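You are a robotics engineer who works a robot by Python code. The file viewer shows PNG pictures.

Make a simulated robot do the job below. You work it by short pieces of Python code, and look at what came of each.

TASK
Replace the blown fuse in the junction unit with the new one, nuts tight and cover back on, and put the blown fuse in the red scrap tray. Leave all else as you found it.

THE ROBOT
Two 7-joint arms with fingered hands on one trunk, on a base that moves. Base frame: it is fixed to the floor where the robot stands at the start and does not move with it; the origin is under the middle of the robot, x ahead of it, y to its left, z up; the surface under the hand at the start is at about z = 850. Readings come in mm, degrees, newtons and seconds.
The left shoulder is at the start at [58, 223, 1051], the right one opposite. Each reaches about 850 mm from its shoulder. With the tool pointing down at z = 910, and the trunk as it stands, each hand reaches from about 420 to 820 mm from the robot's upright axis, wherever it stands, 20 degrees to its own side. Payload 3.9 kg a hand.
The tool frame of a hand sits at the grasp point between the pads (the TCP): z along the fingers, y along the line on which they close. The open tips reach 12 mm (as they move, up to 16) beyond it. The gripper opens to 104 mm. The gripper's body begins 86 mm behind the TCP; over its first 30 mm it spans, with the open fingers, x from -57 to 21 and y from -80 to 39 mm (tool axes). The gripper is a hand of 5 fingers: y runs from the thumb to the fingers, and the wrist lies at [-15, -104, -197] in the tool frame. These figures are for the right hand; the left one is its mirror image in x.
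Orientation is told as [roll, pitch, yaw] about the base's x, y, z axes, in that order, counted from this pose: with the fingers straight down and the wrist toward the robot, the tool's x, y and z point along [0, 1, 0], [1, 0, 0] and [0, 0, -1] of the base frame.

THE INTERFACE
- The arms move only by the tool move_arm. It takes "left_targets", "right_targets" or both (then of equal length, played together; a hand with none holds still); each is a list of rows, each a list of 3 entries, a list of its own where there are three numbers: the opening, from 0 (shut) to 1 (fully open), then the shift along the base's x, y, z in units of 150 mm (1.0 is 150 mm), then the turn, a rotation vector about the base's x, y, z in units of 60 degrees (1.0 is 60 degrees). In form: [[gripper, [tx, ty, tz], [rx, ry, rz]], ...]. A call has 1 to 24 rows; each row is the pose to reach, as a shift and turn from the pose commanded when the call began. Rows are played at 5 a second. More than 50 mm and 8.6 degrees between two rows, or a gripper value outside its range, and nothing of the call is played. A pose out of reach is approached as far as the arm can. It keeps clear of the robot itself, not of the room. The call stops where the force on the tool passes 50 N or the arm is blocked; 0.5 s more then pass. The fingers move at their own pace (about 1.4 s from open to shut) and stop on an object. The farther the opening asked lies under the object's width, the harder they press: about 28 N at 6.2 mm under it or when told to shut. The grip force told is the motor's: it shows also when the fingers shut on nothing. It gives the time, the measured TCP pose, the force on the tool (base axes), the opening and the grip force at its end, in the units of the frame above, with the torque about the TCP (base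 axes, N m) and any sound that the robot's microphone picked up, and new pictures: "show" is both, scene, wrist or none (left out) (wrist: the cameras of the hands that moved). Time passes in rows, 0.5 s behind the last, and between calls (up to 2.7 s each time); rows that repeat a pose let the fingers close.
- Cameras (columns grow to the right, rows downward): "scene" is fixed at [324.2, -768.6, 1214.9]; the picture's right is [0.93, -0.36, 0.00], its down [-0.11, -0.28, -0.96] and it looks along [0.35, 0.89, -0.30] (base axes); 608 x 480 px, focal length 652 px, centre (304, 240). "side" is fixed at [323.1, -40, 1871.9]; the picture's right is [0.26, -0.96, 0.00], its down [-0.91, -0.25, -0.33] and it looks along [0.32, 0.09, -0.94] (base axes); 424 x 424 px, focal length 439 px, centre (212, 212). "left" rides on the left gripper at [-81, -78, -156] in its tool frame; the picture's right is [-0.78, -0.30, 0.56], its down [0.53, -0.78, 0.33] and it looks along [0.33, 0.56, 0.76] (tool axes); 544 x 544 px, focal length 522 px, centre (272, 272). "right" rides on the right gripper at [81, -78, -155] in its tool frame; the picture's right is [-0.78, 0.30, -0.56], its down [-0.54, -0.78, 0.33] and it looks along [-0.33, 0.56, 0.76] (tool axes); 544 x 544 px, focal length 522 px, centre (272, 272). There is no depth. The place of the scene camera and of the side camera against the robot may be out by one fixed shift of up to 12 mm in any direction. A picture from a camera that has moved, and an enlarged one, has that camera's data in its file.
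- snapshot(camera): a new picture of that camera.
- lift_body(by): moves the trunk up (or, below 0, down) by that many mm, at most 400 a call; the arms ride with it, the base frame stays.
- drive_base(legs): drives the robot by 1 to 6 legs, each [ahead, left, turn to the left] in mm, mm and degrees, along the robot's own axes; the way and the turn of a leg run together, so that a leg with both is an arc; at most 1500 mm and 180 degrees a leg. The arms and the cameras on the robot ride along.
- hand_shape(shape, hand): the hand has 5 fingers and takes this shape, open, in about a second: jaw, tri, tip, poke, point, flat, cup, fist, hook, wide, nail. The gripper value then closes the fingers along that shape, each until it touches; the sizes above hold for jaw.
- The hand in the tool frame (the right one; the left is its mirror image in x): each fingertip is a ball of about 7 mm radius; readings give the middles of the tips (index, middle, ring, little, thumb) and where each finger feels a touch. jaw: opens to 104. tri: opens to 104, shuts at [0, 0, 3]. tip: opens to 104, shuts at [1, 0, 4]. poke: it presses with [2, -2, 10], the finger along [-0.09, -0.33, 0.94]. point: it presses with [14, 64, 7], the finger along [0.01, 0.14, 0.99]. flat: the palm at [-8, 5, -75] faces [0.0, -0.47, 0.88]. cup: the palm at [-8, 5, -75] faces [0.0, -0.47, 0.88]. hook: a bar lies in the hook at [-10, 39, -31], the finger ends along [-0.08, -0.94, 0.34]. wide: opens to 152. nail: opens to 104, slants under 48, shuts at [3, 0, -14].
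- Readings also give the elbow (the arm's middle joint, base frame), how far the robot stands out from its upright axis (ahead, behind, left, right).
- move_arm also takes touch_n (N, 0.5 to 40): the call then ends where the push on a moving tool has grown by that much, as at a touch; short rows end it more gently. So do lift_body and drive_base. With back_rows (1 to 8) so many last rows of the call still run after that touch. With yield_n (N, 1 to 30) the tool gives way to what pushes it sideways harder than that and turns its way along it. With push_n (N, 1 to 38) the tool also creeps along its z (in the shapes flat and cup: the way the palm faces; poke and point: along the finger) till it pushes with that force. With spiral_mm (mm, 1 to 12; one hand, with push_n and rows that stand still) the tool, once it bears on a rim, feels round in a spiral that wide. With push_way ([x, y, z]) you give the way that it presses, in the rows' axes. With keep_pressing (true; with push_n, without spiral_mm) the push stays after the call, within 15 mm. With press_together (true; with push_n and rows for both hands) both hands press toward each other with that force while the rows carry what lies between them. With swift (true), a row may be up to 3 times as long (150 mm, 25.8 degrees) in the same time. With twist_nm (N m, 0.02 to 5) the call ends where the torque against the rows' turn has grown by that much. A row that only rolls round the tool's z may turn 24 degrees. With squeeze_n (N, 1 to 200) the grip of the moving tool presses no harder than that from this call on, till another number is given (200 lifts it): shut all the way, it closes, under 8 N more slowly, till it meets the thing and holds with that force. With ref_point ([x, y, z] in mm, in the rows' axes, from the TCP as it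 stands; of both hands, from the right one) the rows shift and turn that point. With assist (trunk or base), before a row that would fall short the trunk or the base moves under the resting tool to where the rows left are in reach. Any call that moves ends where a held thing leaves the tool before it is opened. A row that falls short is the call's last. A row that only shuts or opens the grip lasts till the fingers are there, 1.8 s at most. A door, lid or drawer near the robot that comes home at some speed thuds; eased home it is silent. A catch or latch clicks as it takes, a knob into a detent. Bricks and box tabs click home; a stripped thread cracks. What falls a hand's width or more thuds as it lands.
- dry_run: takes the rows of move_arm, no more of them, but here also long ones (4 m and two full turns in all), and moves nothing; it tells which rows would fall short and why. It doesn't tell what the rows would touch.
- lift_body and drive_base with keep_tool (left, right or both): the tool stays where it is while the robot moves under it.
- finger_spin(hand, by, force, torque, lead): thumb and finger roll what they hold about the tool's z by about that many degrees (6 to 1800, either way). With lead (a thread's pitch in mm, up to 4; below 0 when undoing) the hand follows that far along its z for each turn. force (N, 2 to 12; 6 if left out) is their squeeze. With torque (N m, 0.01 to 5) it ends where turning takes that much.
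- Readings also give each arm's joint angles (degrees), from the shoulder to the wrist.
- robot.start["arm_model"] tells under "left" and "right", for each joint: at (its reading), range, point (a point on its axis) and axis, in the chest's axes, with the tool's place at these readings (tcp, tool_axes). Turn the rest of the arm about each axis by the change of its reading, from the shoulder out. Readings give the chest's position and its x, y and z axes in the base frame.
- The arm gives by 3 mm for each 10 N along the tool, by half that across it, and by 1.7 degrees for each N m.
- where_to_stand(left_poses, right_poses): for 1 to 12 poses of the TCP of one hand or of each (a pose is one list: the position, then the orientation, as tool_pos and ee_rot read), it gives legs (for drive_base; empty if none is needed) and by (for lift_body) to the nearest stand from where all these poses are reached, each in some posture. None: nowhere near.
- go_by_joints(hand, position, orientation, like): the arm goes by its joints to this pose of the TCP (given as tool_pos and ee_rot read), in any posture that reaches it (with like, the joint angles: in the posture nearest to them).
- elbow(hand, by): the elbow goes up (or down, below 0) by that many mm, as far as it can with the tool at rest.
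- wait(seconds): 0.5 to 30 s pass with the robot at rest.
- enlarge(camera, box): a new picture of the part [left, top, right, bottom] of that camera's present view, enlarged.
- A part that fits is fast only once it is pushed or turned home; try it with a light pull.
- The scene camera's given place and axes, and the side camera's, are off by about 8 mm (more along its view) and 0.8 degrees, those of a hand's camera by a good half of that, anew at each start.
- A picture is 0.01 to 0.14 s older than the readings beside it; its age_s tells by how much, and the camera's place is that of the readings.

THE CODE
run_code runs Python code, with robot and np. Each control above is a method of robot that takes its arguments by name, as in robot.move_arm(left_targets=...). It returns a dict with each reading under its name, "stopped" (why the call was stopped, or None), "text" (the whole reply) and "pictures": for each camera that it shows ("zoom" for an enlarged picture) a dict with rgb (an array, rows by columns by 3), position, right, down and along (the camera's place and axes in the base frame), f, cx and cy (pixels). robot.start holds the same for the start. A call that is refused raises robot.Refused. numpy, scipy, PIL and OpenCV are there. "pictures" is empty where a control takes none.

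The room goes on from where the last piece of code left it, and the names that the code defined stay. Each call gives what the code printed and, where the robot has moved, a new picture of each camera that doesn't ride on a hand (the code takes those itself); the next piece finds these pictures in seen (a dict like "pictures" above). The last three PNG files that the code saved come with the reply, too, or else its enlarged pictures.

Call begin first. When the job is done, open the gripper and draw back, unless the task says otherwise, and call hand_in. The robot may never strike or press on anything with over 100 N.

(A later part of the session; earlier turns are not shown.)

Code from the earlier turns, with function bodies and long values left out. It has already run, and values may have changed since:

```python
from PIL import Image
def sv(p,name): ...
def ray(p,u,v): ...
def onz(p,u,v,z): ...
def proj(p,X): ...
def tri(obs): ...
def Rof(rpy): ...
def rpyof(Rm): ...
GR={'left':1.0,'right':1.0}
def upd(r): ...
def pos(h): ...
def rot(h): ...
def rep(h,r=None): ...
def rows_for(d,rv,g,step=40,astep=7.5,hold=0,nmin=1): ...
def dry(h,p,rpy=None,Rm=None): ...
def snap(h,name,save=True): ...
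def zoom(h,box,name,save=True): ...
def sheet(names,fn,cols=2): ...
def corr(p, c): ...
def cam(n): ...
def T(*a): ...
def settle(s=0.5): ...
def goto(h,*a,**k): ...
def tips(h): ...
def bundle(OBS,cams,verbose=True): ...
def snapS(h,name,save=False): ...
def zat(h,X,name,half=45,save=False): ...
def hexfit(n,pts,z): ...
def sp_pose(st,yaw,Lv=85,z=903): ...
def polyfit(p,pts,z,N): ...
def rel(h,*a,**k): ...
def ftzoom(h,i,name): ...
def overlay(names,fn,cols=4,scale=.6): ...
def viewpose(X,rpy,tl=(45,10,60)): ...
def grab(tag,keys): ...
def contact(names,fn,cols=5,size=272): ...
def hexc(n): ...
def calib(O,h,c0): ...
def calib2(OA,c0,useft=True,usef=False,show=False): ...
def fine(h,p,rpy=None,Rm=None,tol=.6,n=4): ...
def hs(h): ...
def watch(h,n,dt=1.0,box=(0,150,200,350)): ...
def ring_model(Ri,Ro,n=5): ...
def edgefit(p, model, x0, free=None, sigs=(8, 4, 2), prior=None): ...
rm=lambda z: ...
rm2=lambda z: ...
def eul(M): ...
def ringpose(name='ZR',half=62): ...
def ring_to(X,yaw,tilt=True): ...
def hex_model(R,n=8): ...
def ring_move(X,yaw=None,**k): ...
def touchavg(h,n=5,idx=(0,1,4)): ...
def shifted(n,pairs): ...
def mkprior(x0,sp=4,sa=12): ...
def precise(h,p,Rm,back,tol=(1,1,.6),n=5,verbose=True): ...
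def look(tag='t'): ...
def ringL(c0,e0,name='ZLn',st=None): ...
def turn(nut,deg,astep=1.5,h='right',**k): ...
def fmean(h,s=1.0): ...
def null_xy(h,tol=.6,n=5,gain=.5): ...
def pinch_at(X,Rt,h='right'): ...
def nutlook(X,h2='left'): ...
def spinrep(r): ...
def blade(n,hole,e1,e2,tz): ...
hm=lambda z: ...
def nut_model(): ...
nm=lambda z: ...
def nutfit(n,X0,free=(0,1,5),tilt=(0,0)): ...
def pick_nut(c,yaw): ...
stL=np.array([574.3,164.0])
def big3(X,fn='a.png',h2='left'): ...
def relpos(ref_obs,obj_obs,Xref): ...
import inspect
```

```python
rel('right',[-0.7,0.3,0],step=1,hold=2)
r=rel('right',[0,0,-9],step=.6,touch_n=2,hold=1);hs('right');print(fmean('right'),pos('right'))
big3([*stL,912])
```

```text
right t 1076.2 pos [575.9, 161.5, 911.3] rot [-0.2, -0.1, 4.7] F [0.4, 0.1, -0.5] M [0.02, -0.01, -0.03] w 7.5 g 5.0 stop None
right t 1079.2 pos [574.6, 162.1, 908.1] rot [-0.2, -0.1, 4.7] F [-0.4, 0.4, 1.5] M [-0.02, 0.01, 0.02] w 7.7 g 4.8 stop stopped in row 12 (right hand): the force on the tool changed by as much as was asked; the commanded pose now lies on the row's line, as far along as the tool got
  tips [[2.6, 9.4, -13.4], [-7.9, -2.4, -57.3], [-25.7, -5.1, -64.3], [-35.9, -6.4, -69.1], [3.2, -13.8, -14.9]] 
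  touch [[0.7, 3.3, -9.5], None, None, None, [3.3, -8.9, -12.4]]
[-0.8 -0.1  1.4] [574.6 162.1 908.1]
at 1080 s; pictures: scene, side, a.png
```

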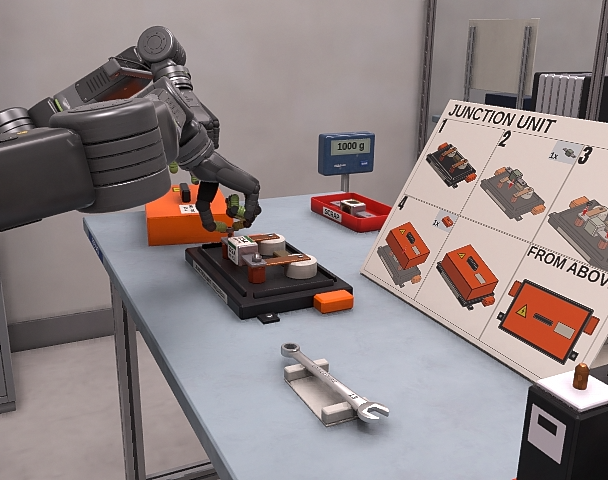

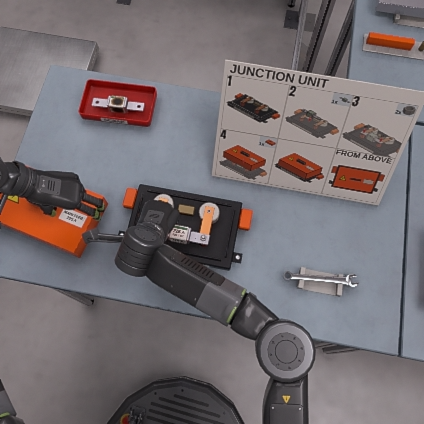

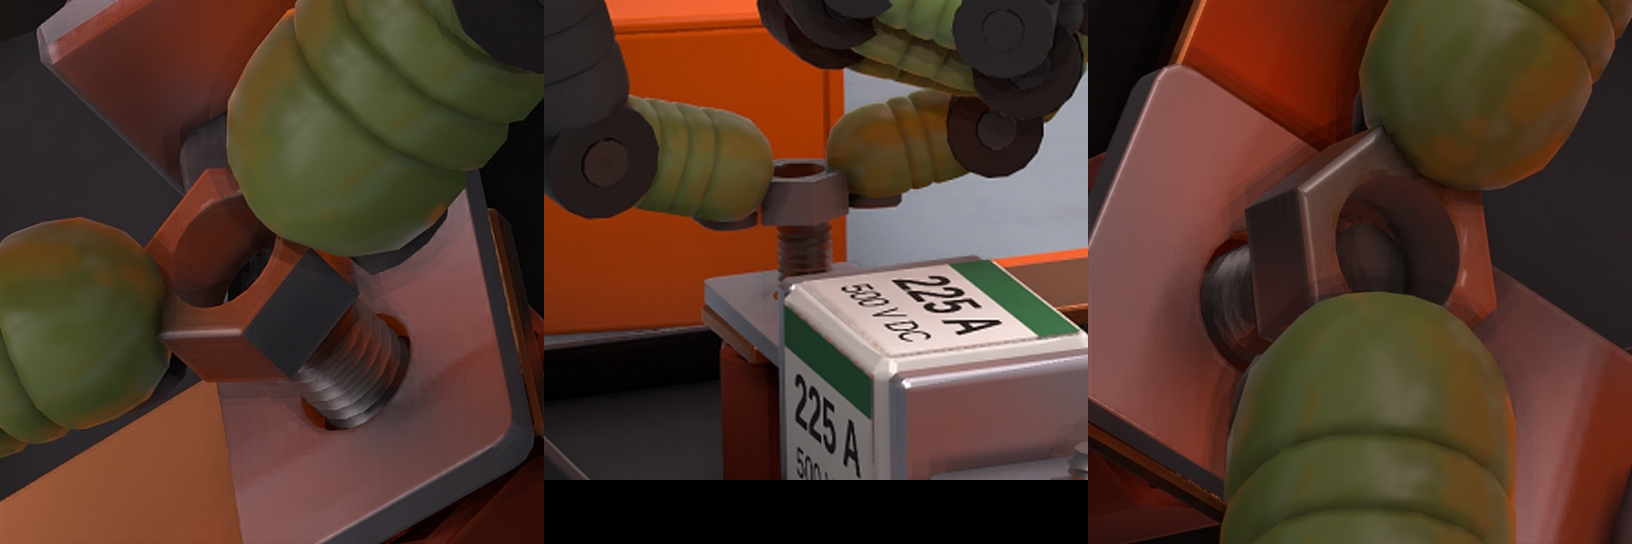

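```python
d=relpos([('ZLn',355,372),('ZSn',292,290),('ZRn',168,303)],[('ZLn',224,250),('ZSn',288,170),('ZRn',310,240)],np.array([*stL,901.8]))
for n in ['ZLn','ZRn']:
    try:
        x,im=nutfit(n,[*stL,913],free=(0,1,3,4,5))
    except Exception as e: print(e)
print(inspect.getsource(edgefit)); print(nm if len(str(nm))<600 else str(nm)[:600])
```

```text
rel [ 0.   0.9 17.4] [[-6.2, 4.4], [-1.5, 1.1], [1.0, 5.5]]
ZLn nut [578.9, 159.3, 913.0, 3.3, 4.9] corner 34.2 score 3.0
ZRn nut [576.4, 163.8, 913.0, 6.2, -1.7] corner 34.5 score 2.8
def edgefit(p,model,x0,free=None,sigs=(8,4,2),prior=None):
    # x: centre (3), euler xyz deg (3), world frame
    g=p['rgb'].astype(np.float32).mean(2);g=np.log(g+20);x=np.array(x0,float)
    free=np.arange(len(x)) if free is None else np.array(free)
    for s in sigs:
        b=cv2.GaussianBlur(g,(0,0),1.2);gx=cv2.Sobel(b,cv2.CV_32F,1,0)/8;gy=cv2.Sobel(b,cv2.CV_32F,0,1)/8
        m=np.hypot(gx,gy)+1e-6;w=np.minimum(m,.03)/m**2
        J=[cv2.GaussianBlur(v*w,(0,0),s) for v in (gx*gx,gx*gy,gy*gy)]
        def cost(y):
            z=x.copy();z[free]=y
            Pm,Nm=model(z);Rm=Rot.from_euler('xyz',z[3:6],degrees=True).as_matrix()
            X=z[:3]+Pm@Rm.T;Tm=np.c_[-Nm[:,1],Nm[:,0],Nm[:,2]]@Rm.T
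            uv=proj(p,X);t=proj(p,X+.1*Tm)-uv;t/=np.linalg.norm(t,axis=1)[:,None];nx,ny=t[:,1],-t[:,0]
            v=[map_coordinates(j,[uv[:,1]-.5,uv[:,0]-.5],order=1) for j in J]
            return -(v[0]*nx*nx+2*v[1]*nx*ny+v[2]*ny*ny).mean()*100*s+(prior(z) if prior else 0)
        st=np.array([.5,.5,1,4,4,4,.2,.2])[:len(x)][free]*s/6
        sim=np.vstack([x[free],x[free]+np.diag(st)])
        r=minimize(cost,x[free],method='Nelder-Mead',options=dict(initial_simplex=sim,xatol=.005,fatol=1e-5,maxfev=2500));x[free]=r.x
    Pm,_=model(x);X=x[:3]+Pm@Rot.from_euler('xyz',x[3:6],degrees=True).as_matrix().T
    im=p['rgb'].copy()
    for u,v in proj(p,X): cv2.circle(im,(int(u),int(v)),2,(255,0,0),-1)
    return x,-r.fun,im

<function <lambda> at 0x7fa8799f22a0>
at 1080 s; pictures: none, as the robot has not moved
```

```python
rel('right',[0,-1.0,0.3],step=.4,hold=2);print(fmean('right'),pos('right'))
r=rel('right',[0,0,-6],step=.5,touch_n=1.6,hold=1);hs('right');print(fmean('right'),pos('right'))
big3([*stL,910])
```

```text
right t 1081.2 pos [574.5, 161.9, 908.8] rot [-0.2, -0.1, 4.7] F [-0.3, -0.4, 0.6] M [-0.01, 0.02, -0.03] w 7.6 g 4.5 stop None
[-0.1 -0.1 -0.1] [574.6 162.  909. ]
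right t 1085.2 pos [575.5, 161.4, 904.3] rot [-0.2, 0.0, 4.7] F [1.9, -0.9, 0.1] M [-0.01, 0.0, -0.01] w 7.6 g 5.3 stop stopped in row 12 (right hand): the force on the tool changed by as much as was asked; the commanded pose now lies on the row's line, as far along as the tool got
  tips [[2.6, 9.4, -13.4], [-7.9, -2.4, -57.3], [-25.7, -5.1, -64.3], [-35.9, -6.4, -69.1], [3.2, -13.8, -14.9]] 
  touch [[1.6, 4.7, -9.9], None, None, None, [1.8, -7.8, -11.4]]
[ 1.1 -0.5 -0.2] [575.6 161.5 904.4]
at 1086 s; pictures: scene, side, a.png
```

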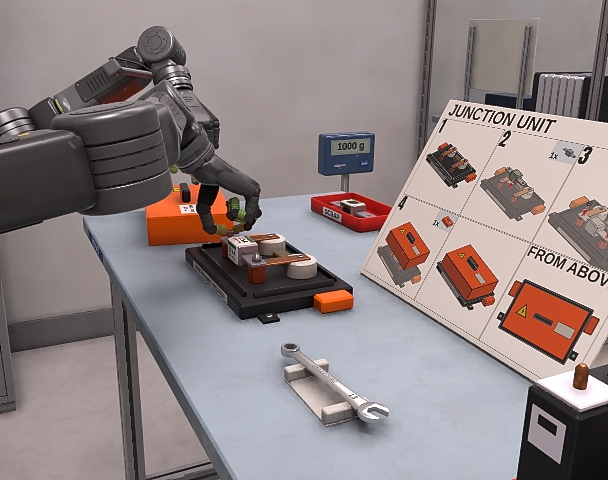

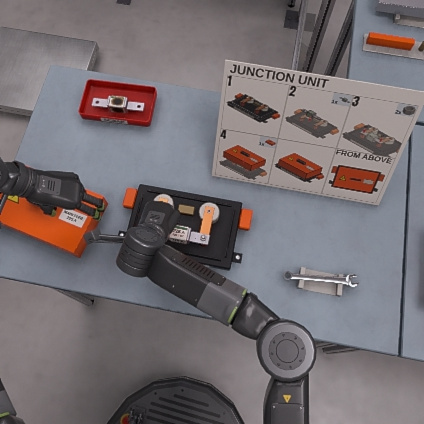

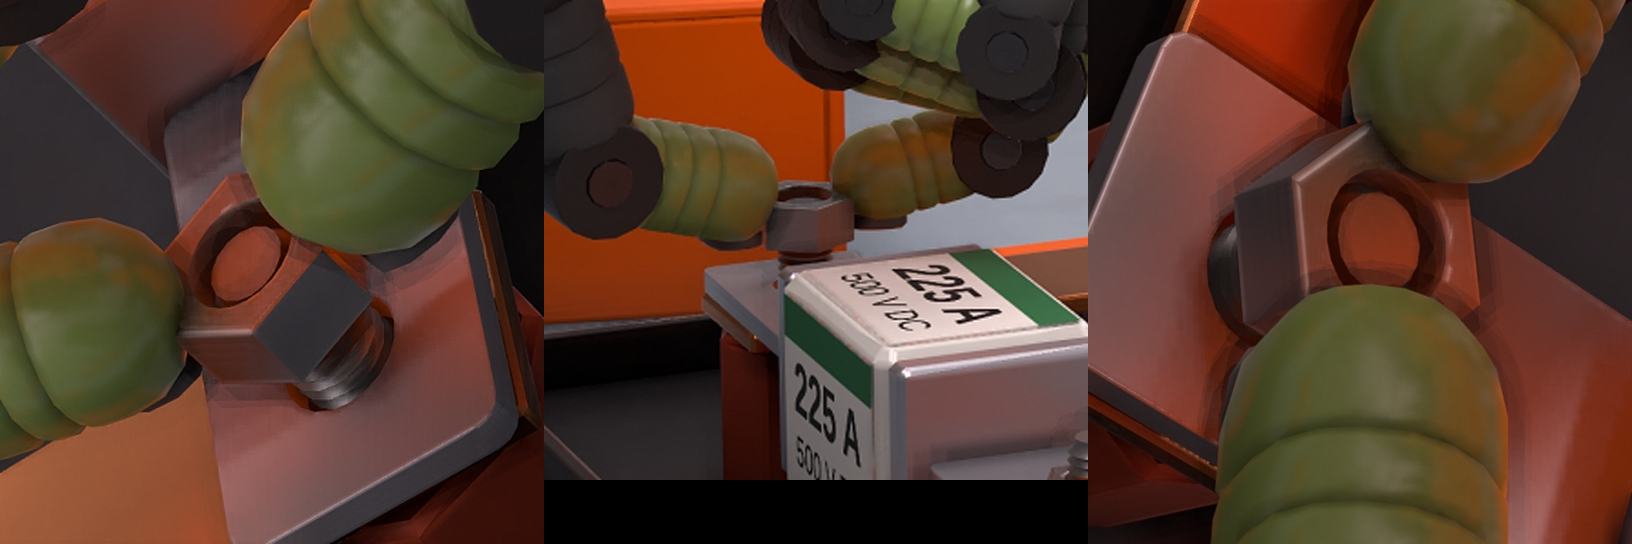

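```python
rel('right',[0.4,-0.2,0],step=.4,hold=2);print(fmean('right'),pos('right'))
r=rel('right',[0,0,-4],step=.5,touch_n=1.8,hold=1);hs('right');print(fmean('right'),pos('right'))
big3([*stL,910])
```

```text
right t 1087.0 pos [575.8, 161.1, 904.1] rot [-0.2, -0.1, 4.8] F [1.3, 0.0, -0.1] M [-0.01, -0.02, -0.01] w 7.6 g 4.9 stop None
[ 0.2  0.1 -0.1] [576.  161.3 902.6]
right t 1089.6 pos [576.4, 160.9, 901.7] rot [-0.2, 0.0, 4.7] F [1.6, 0.1, 0.5] M [-0.02, 0.06, -0.01] w 7.6 g 4.9 stop stopped in row 6 (right hand): the force on the tool changed by as much as was asked; the commanded pose now lies on the row's line, as far along as the tool got
  tips [[2.6, 9.4, -13.4], [-7.9, -2.4, -57.3], [-25.7, -5.1, -64.3], [-35.9, -6.4, -69.1], [3.2, -13.8, -14.9]] 
  touch [[1.4, 4.4, -8.9], None, None, None, [0.3, -8.0, -8.1]]
[1.8 0.7 0.9] [576.4 160.9 901.7]
at 1091 s; pictures: scene, side, a.png
```

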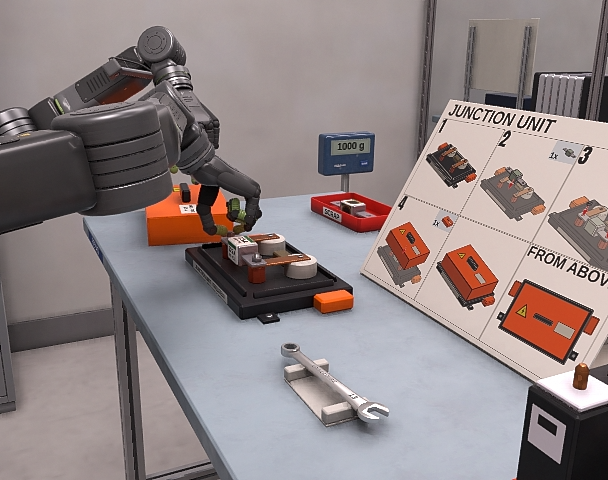

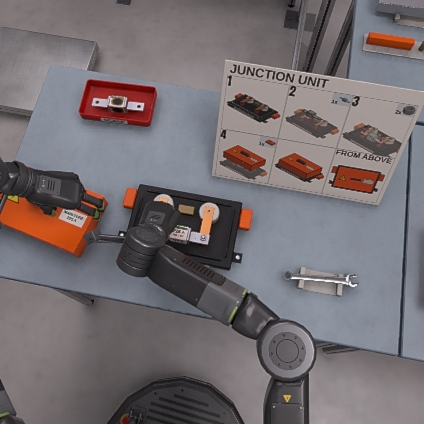

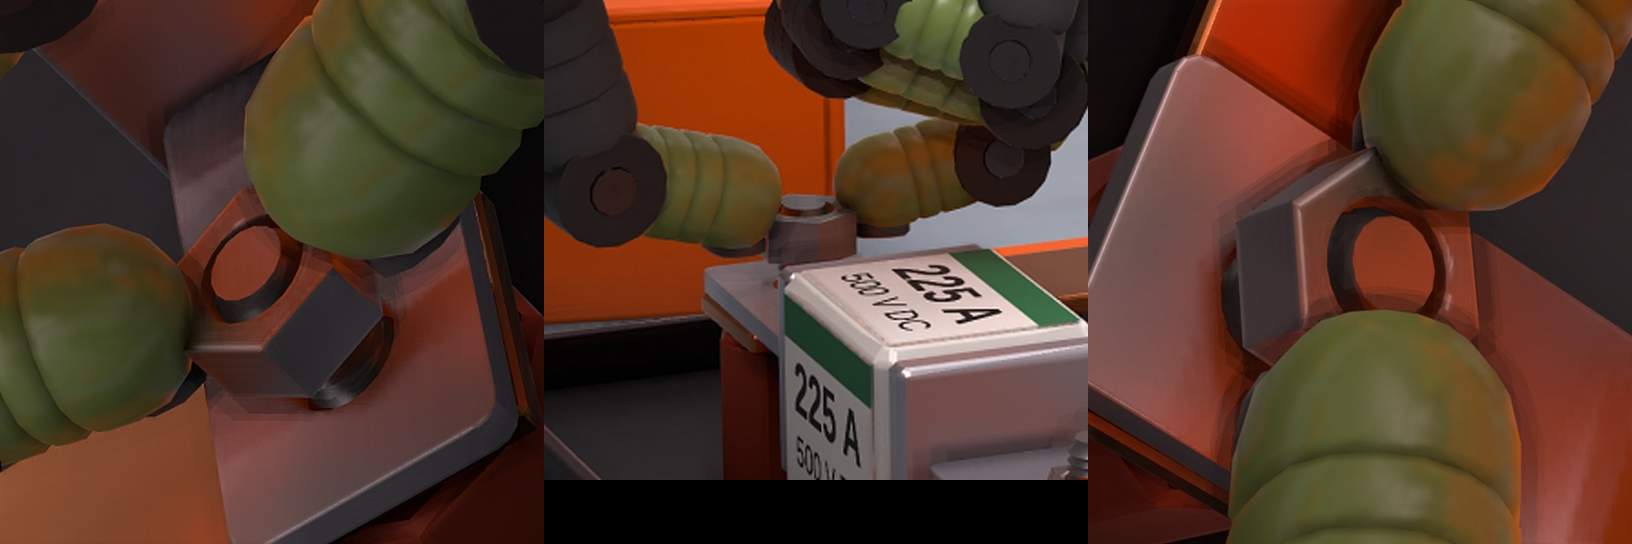

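```python
stL=np.array([575.2,163.8])
rel('right',[0,0,0],g=20/104,hold=4);hs('right')
Rt=Rof([0,0,4.3])
pt=pinch_at([*stL,910.3],Rt);print(pt,pos('right'))
goto('right',pt,Rm=Rt,step=1.5,touch_n=2.5,hold=2);hs('right')
a=nutlook([*stL,910])
r=upd(robot.finger_spin(hand='right',by=360,force=5));spinrep(r);rep('right');hs('right')
b=nutlook([*stL,910])
Image.fromarray(np.hstack([a,b])).save('a.png')
```

```text
right t 1092.6 pos [576.2, 160.7, 901.5] rot [-0.2, -0.1, 4.7] F [0.4, 0.4, 0.4] M [-0.01, 0.0, -0.02] w 19.8 g 0.1 stop None
  tips [[3.2, 16.7, -13.0], [-8.0, -3.2, -47.4], [-24.8, -7.2, -55.7], [-36.7, -7.5, -62.7], [2.8, -18.0, -15.7]] 
  touch None
[576.  160.3 896. ] [576.2 160.7 901.5]
right t 1094.5 pos [574.5, 160.6, 897.2] rot [0.1, -0.2, 4.2] F [0.4, -0.2, 0.1] M [-0.01, -0.01, 0.01] w 19.8 g 0.1 stop None
  tips [[3.2, 16.7, -13.0], [-8.0, -3.2, -47.4], [-24.8, -7.2, -55.7], [-36.7, -7.5, -62.7], [2.8, -18.0, -15.7]] 
  touch None
['t: 1119.0', 'fingers rolled: 361.0', 'strokes: 11'] None
right t 1119.0 pos [574.1, 161.1, 897.2] rot [0.1, -0.2, 4.2] F [0.1, -0.2, 0.5] M [0.02, 0.03, 0.02] w 14.5 g 0.0 stop None
  tips [[7.6, 13.5, -13.1], [-7.9, -4.3, -49.2], [-25.5, -6.9, -56.9], [-36.7, -7.7, -63.0], [-0.8, -15.9, -15.8]] 
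  touch None
at 1119 s; pictures: scene, side, a.png
```

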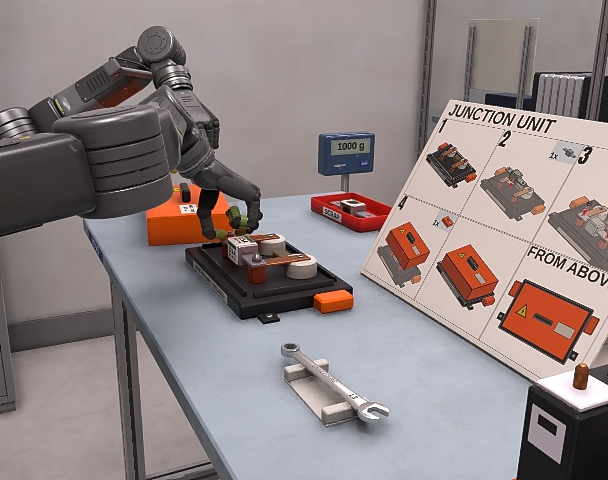

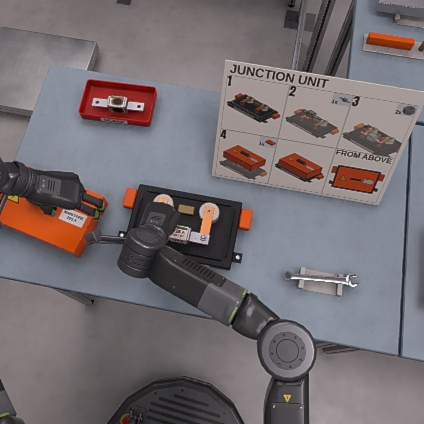

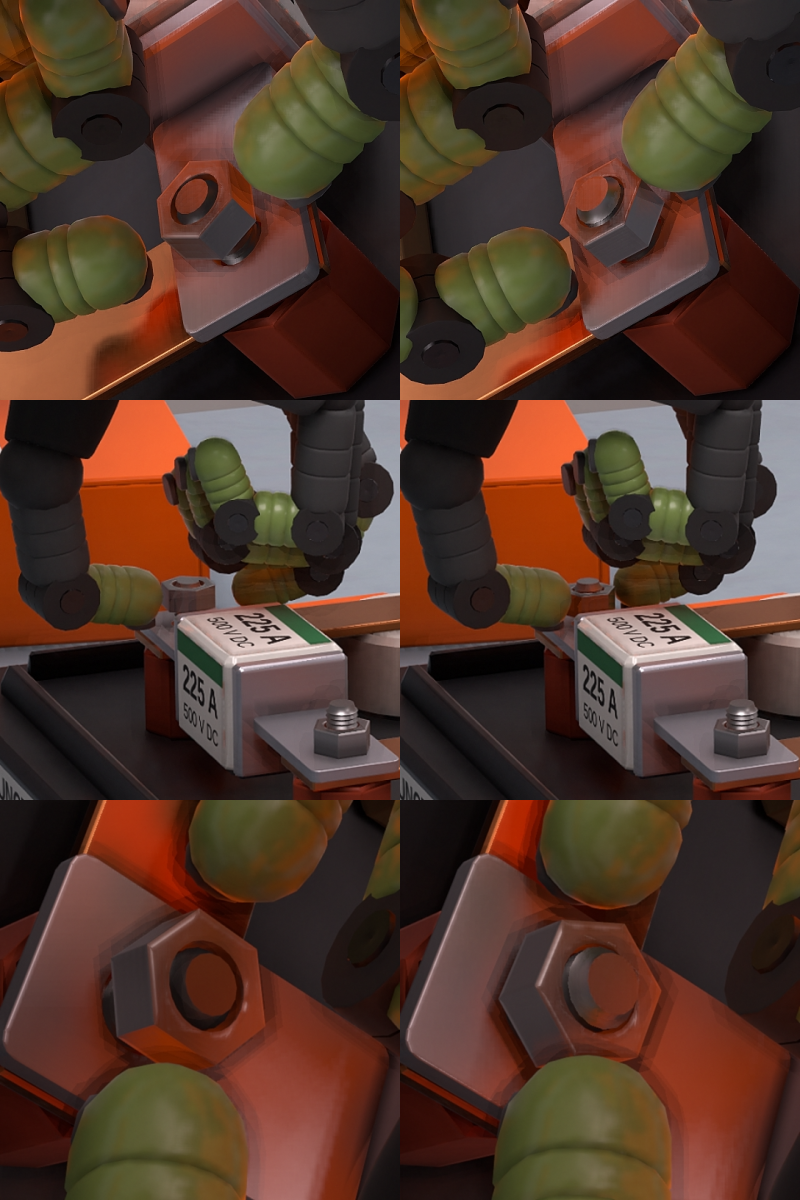

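```python
rel('right',[1.2,-0.3,-0.6],step=.6,hold=2)
r=upd(robot.finger_spin(hand='right',by=360,force=5));spinrep(r);rep('right');hs('right')
a=nutlook([*stL,909])
pt=pinch_at([*stL,909.6],Rt);print(pt,pos('right'))
rel('right',[0,0,np.clip(pt[2]-pos('right')[2],-1.5,0)],step=.5,hold=2,touch_n=2)
r=upd(robot.finger_spin(hand='right',by=300,force=6));spinrep(r);rep('right');hs('right')
b=nutlook([*stL,909])
Image.fromarray(np.hstack([a,b])).save('a.png')
```

```text
right t 1120.4 pos [575.9, 160.1, 896.6] rot [0.1, -0.3, 4.2] F [-0.5, -0.1, 0.0] M [-0.03, -0.05, -0.04] w 19.1 g 0.0 stop None
['t: 1131.6', 'fingers rolled: 146.0', 'strokes: 4', 'stopped: it turns too hard, or the strokes slip, at about 0.04 N m'] it turns too hard, or the strokes slip, at about 0.04 N m
right t 1131.6 pos [575.8, 160.4, 896.3] rot [0.1, -0.3, 4.2] F [-0.7, 0.4, 0.1] M [0.01, 0.02, -0.01] w 16.0 g 0.1 stop it turns too hard, or the strokes slip, at about 0.04 N m
  tips [[2.8, 16.5, -12.9], [-8.5, -2.7, -49.5], [-24.6, -6.0, -57.5], [-36.5, -8.4, -62.9], [3.1, -17.2, -14.5]] 
  touch [None, None, None, None, [3.1, -9.5, -14.7]]
[576.  160.3 895.3] [575.8 160.4 896.3]
right t 1132.5 pos [577.6, 160.2, 895.4] rot [0.1, -0.2, 4.2] F [0.1, -0.5, 0.7] M [0.04, 0.03, 0.0] w 18.0 g 0.1 stop None
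['t: 1158.9', 'fingers rolled: 296.0', 'strokes: 12'] None
right t 1158.9 pos [576.7, 161.6, 894.6] rot [0.1, -0.2, 4.3] F [-0.9, 0.2, -0.3] M [0.02, -0.02, -0.01] w 16.4 g 0.2 stop None
  tips [[8.3, 13.4, -14.1], [-7.9, -2.7, -48.9], [-25.2, -5.7, -56.5], [-36.3, -7.4, -64.1], [-3.3, -16.1, -14.2]] 
  touch [None, None, None, None, [-0.9, -9.1, -13.6]]
at 1159 s; pictures: scene, side, a.png
```

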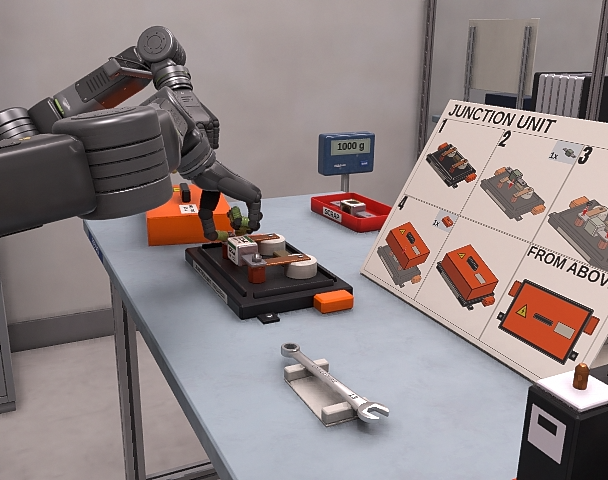

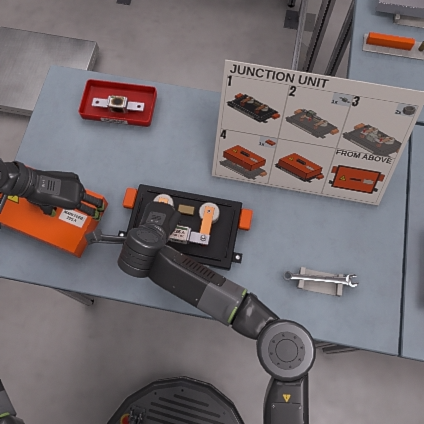

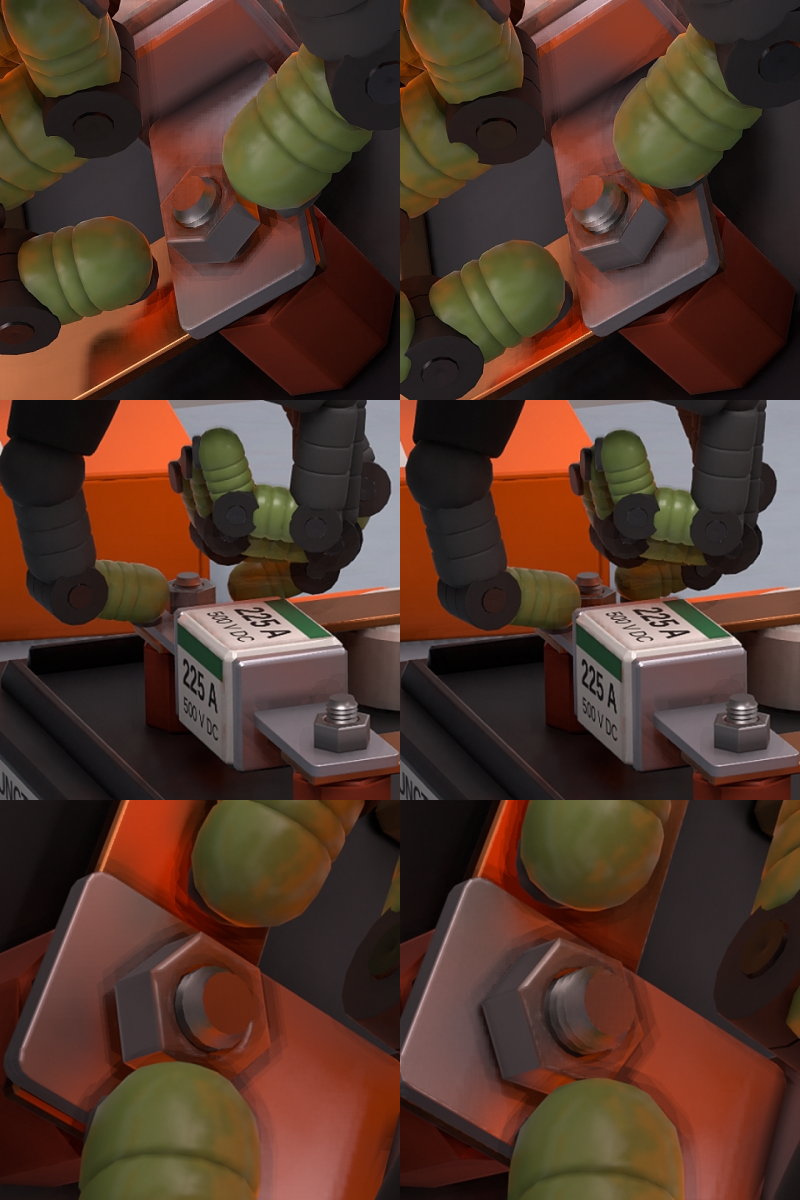

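```python
ims=[]
for i in range(2):
    r=upd(robot.finger_spin(hand='right',by=300,force=6));spinrep(r);rep('right');hs('right')
    ims.append(nutlook([*stL,909]))
    x,im=nutfit('ZRn',[*stL,908.5],free=(0,1,5))
    if r['stopped']: break
Image.fromarray(np.hstack(ims)).save('a.png')
```

```text
['t: 1185.6', 'fingers rolled: 294.0', 'strokes: 12'] None
right t 1185.6 pos [576.7, 161.6, 894.7] rot [0.1, -0.2, 4.3] F [-0.6, 0.1, 0.1] M [0.02, 0.04, 0.01] w 16.7 g 0.1 stop None
  tips [[8.2, 13.6, -14.1], [-8.9, -3.0, -50.5], [-25.3, -7.1, -56.5], [-36.2, -8.7, -62.2], [-2.2, -16.7, -15.5]] 
  touch [None, None, None, None, [1.4, -10.2, -12.8]]
ZRn nut [572.7, 165.4, 908.5, 0.0, 0.0] corner 26.1 score 3.4
['t: 1192.9', 'fingers rolled: 49.0', 'strokes: 2', 'stopped: it turns too hard, or the strokes slip, at about 0.07 N m'] it turns too hard, or the strokes slip, at about 0.07 N m
right t 1192.9 pos [576.4, 161.5, 894.7] rot [0.2, 0.0, 4.4] F [-1.2, 0.5, 0.5] M [-0.02, -0.05, 0.0] w 14.7 g 0.0 stop it turns too hard, or the strokes slip, at about 0.07 N m
  tips [[3.1, 13.4, -13.6], [-8.9, -3.0, -50.5], [-24.8, -6.4, -56.8], [-37.0, -7.8, -63.0], [0.7, -17.4, -14.1]] 
  touch [None, None, None, None, [0.9, -10.1, -12.6]]
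ZRn nut [573.0, 166.4, 908.5, 0.0, 0.0] corner 25.6 score 3.3
at 1193 s; pictures: scene, side, a.png
```

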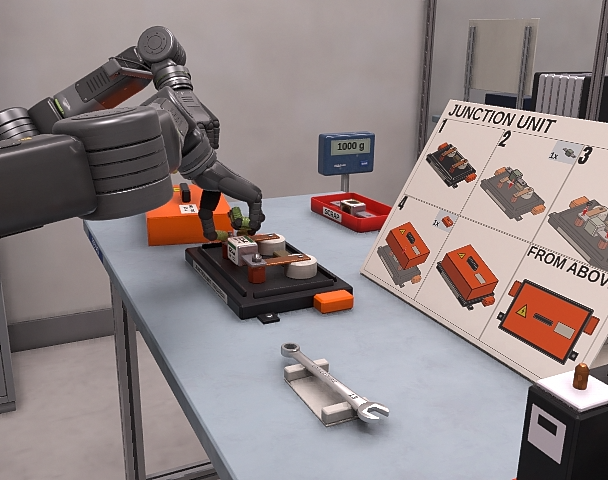

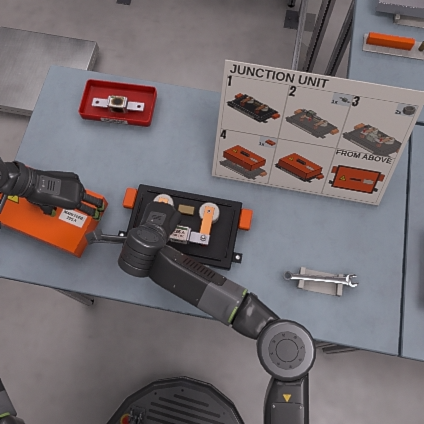

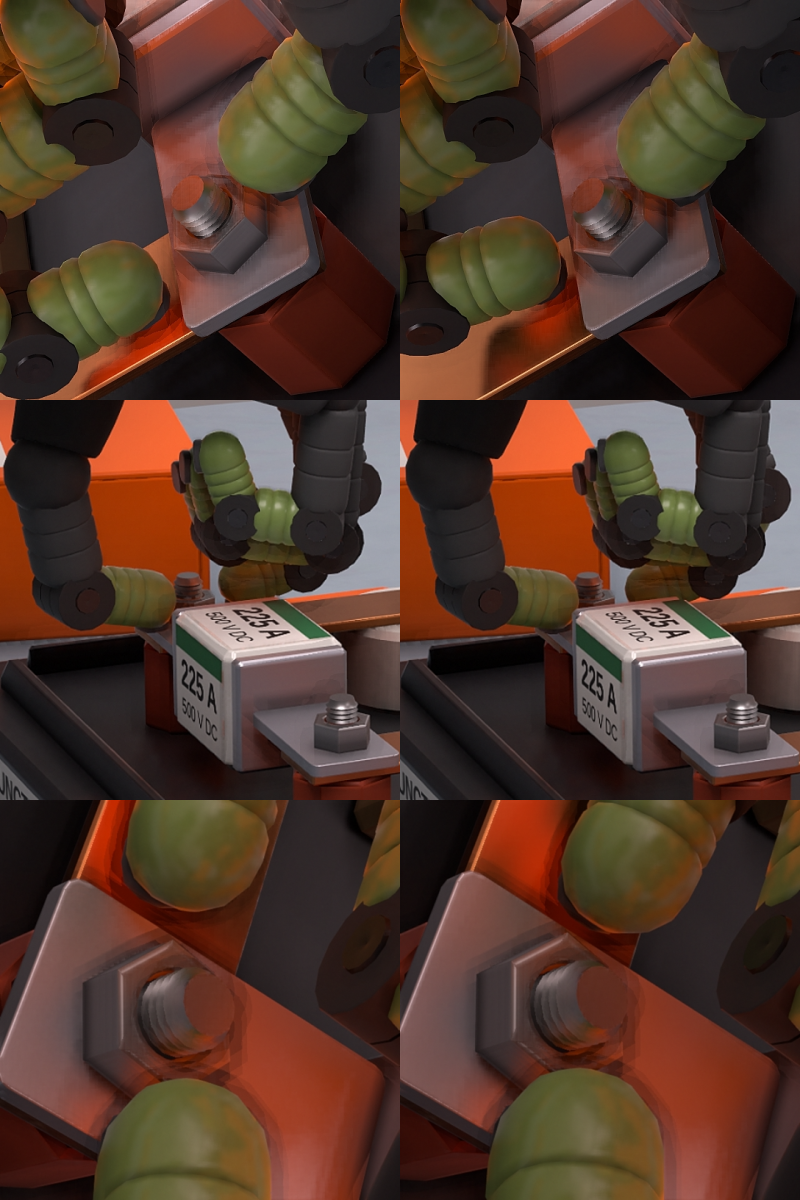

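```python
rel('right',[0,0,0],g=26/104,hold=3)
rel('right',[0,0,50],step=8,hold=1)
a=zat('scene',[578,108,905],'ZSn',40)['rgb']
z=robot.enlarge(camera='side',box=[205,50,424,215])['pictures']['zoom']['rgb']
z2=robot.enlarge(camera='scene',box=[360,95,608,390])['pictures']['zoom']['rgb']
Image.fromarray(a).save('a.png');Image.fromarray(z).save('b.png');Image.fromarray(z2).save('c.png')
```

```text
right t 1194.1 pos [576.8, 161.2, 894.6] rot [0.0, -0.1, 4.2] F [0.2, 0.0, -0.4] M [0.0, -0.01, 0.0] w 26.7 g 0.0 stop None
right t 1196.0 pos [576.1, 160.1, 944.9] rot [0.0, -0.1, 4.2] F [0.7, -0.7, -0.3] M [0.02, 0.0, -0.02] w 26.7 g 0.1 stop None
at 1196 s; pictures: scene, side, a.png, b.png, c.png
```

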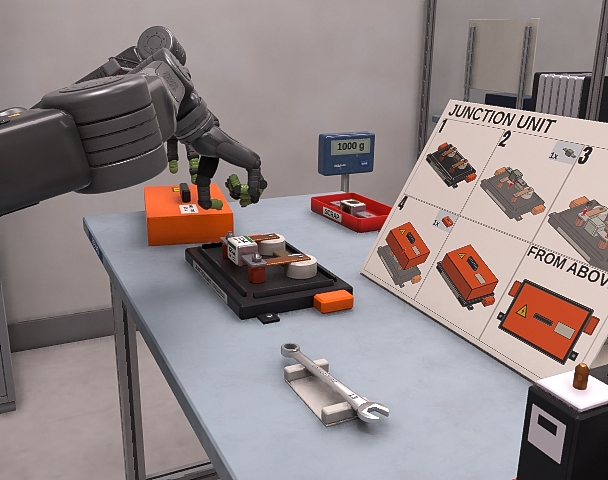

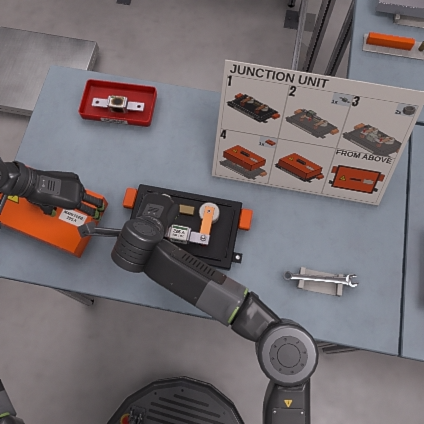

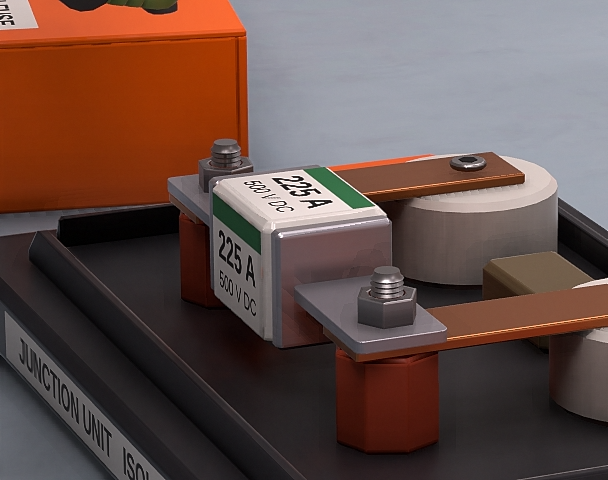

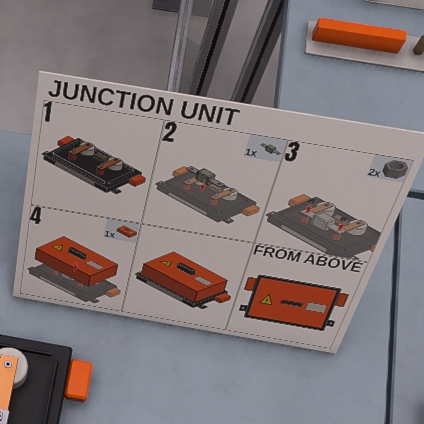

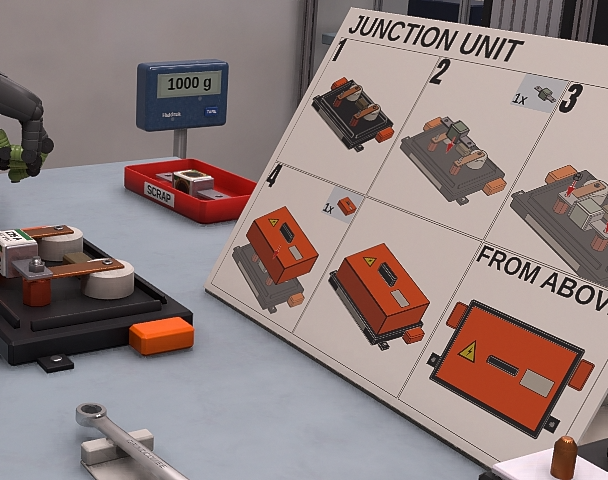

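```python
pt=pinch_at([*stL,909.6],Rt)+[0.3,0.8,0]
goto('right',pt+[0,0,6],Rm=Rt,step=6,touch_n=3,hold=1)
goto('right',pt,Rm=Rt,step=1.5,touch_n=2.5,hold=2);hs('right')
a=nutlook([*stL,909]);x,im=nutfit('ZRn',[*stL,908.5]);x,im=nutfit('ZLn',[*stL,908.5])
r=upd(robot.finger_spin(hand='right',by=60,force=12,torque=0.4));spinrep(r);rep('right');hs('right')
b=nutlook([*stL,909]);x,im=nutfit('ZRn',[*stL,908.5]);x,im=nutfit('ZLn',[*stL,908.5])
Image.fromarray(np.hstack([a,b])).save('a.png')
```

```text
right t 1198.6 pos [577.1, 160.5, 903.2] rot [0.0, -0.1, 4.2] F [0.4, -0.3, -1.2] M [-0.02, 0.02, 0.05] w 26.7 g 0.1 stop None
right t 1200.9 pos [575.9, 160.5, 892.3] rot [0.0, -0.1, 4.2] F [0.2, -0.1, 0.7] M [0.0, -0.03, 0.0] w 26.7 g 0.0 stop None
  tips [[2.1, 20.0, -14.0], [-8.9, -3.5, -46.5], [-24.9, -7.8, -54.7], [-36.6, -8.2, -61.9], [2.0, -20.9, -14.9]] 
  touch None
ZRn nut [574.0, 164.7, 908.5, 0.0, 0.0] corner 27.1 score 3.3
ZLn nut [574.3, 165.9, 908.5, 0.0, 0.0] corner 24.7 score 3.6
['t: 1219.4', 'fingers rolled: 51.0', 'strokes: 2', 'stopped: the twist at the wrist rose to the torque asked for'] the twist at the wrist rose to the torque asked for
right t 1219.4 pos [573.6, 162.5, 894.7] rot [-0.2, 0.5, 4.2] F [-0.7, -0.3, 1.2] M [0.0, -0.02, 0.02] w 40.9 g 0.0 stop the twist at the wrist rose to the torque asked for
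  tips [[2.0, 27.9, -14.3], [-9.4, -2.5, -47.4], [-25.8, -6.4, -56.3], [-36.6, -8.2, -61.9], [1.1, -27.6, -14.3]] 
  touch None
ZRn nut [572.9, 165.0, 908.5, 0.0, 0.0] corner 25.6 score 3.5
ZLn nut [574.3, 166.0, 908.5, 0.0, 0.0] corner 24.9 score 3.5
at 1219 s; pictures: scene, side, a.png
```

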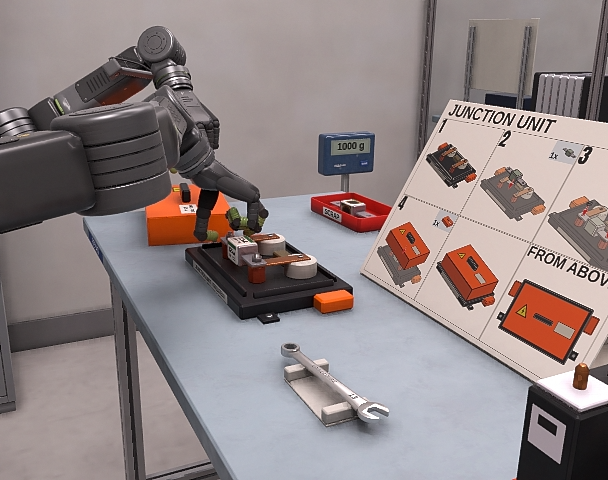

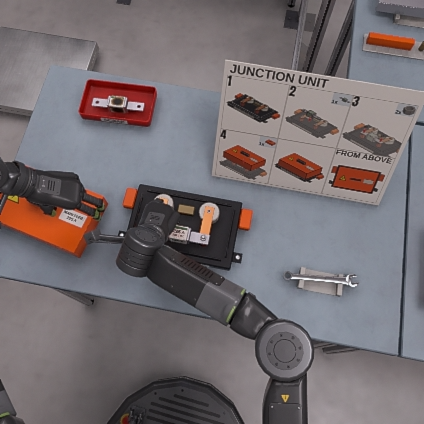

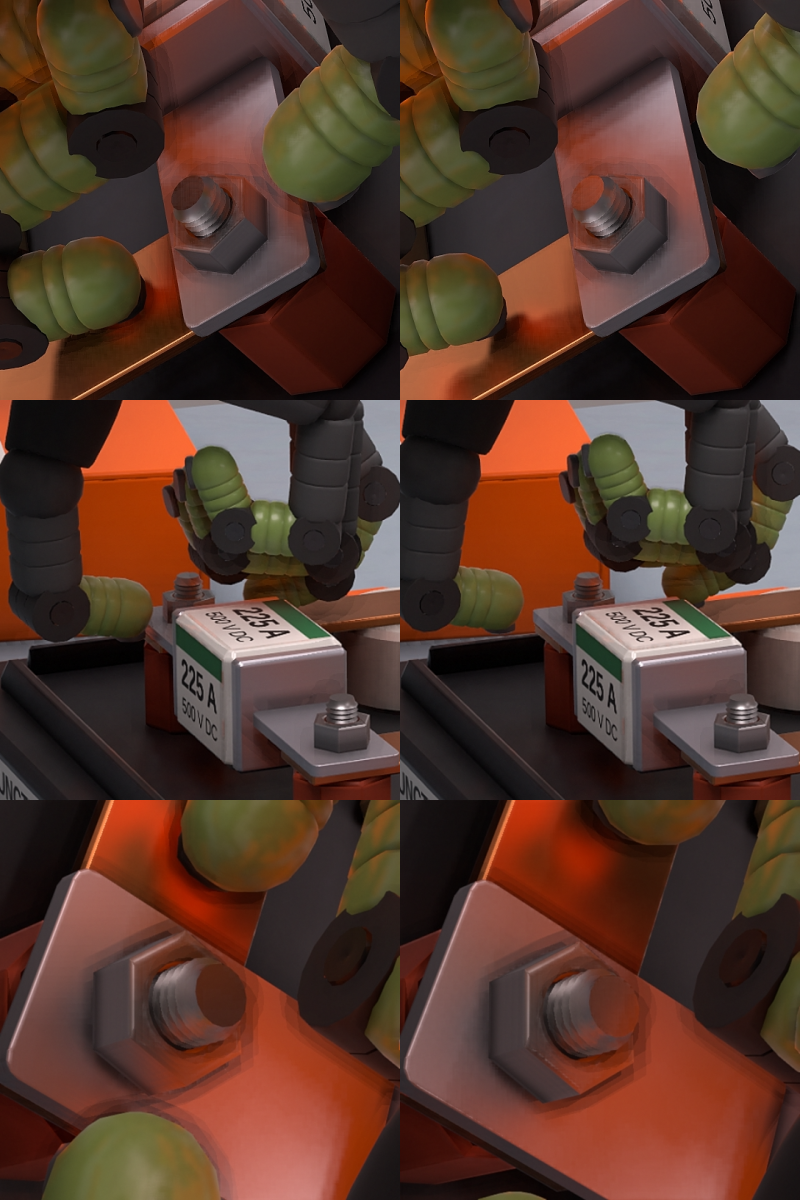

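```python
GR['right']=24/104
pt=pinch_at([*stL,909.6],Rt)+[0.0,0.8,0]
goto('right',pt,Rm=Rt,step=1.0,touch_n=2.5,hold=3);hs('right')
r=upd(robot.finger_spin(hand='right',by=-20,force=6));spinrep(r);rep('right');hs('right')
GR['right']=30/104
rel('right',[0,0,0],hold=3)
b=nutlook([*stL,909]);x,im=nutfit('ZRn',[*stL,908.5]);x,im=nutfit('ZLn',[*stL,908.5])
Image.fromarray(b).save('a.png')
```

```text
right t 1221.5 pos [577.4, 161.5, 896.5] rot [0.2, -0.3, 4.2] F [-0.7, 0.6, 0.9] M [-0.03, -0.03, 0.0] w 24.8 g 0.0 stop None
  tips [[3.6, 19.2, -14.4], [-9.0, -5.0, -47.1], [-25.8, -6.4, -56.3], [-36.6, -8.2, -61.9], [2.6, -20.1, -14.4]] 
  touch None
['t: 1231.4', 'fingers rolled: -16.0', 'strokes: 3', 'stopped: it turns too hard, or the strokes slip, at about 0.04 N m'] it turns too hard, or the strokes slip, at about 0.04 N m
right t 1231.4 pos [577.6, 161.7, 897.0] rot [0.2, -0.3, 4.2] F [-0.1, -0.2, 0.1] M [0.03, -0.04, 0.01] w 17.0 g 0.1 stop it turns too hard, or the strokes slip, at about 0.04 N m
  tips [[3.5, 12.8, -13.6], [-8.9, -2.7, -49.1], [-25.6, -5.9, -57.3], [-37.7, -7.2, -63.2], [1.9, -18.2, -15.7]] 
  touch None
right t 1232.8 pos [577.6, 161.8, 897.0] rot [0.2, -0.3, 4.2] F [-0.7, -0.2, 0.3] M [0.01, 0.01, -0.07] w 28.6 g 0.1 stop None
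ZRn nut [574.5, 163.1, 908.5, 0.0, 0.0] corner 41.4 score 3.1
ZLn nut [574.3, 165.8, 908.5, 0.0, 0.0] corner 39.0 score 3.7
at 1233 s; pictures: scene, side, a.png
```

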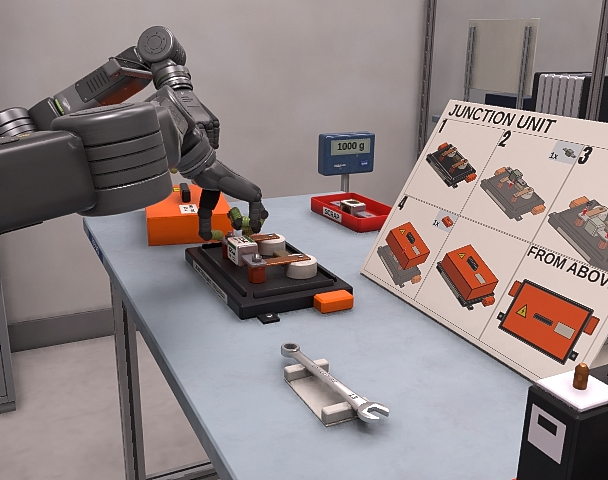

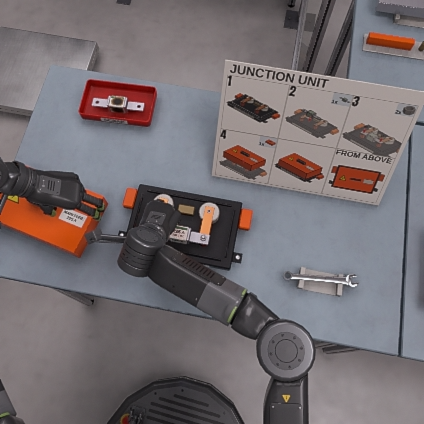

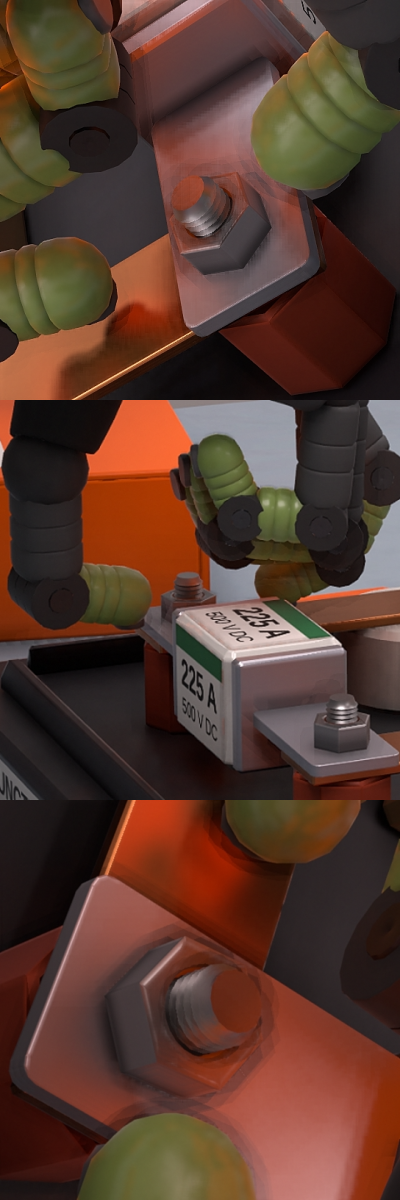

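```python
GR['right']=19/104
rel('right',[0,0,0],hold=3)
pt=np.array([576.3,161.3,895.4])
precise('right',pt,Rt,[0,0,3],tol=(.7,.9,.6),n=4);hs('right')
r=upd(robot.finger_spin(hand='right',by=60,force=7));spinrep(r);rep('right');hs('right')
a=nutlook([*stL,909]);x,im=nutfit('ZRn',[*stL,908.5]);x,im=nutfit('ZLn',[*stL,908.5])
Image.fromarray(a).save('a.png')
```

```text
right t 1234.7 pos [577.7, 161.8, 897.0] rot [0.2, -0.3, 4.2] F [-0.4, 0.7, 0.5] M [-0.01, -0.03, 0.01] w 19.6 g 0.1 stop None
  err(tool) [-0.4 -1.3  1.6] rv [-0.2  0.3  0.1]
  err(tool) [-0.6  0.4  0.3] rv [-0.2 -0.  -0.3]
  tips [[2.9, 17.5, -13.3], [-8.0, -4.0, -46.6], [-25.0, -7.9, -54.7], [-35.6, -8.2, -62.1], [1.5, -17.2, -14.3]] 
  touch None
['t: 1246.5', 'fingers rolled: 54.0', 'strokes: 3', 'stopped: it turns too hard, or the strokes slip, at about 0.12 N m'] it turns too hard, or the strokes slip, at about 0.12 N m
right t 1246.5 pos [576.2, 161.0, 894.7] rot [0.1, 0.0, 4.6] F [-0.4, 0.3, 0.6] M [0.04, -0.01, -0.01] w 14.6 g 0.1 stop it turns too hard, or the strokes slip, at about 0.12 N m
  tips [[8.2, 14.4, -13.6], [-7.7, -2.7, -50.1], [-25.5, -5.6, -56.4], [-36.7, -7.1, -64.2], [-1.9, -16.1, -15.6]] 
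  touch [None, None, None, None, [0.1, -9.9, -12.0]]
ZRn nut [573.3, 165.0, 908.5, 0.0, 0.0] corner 29.5 score 3.5
ZLn nut [574.4, 165.9, 908.5, 0.0, 0.0] corner 27.0 score 3.6
at 1247 s; pictures: scene, side, a.png
```

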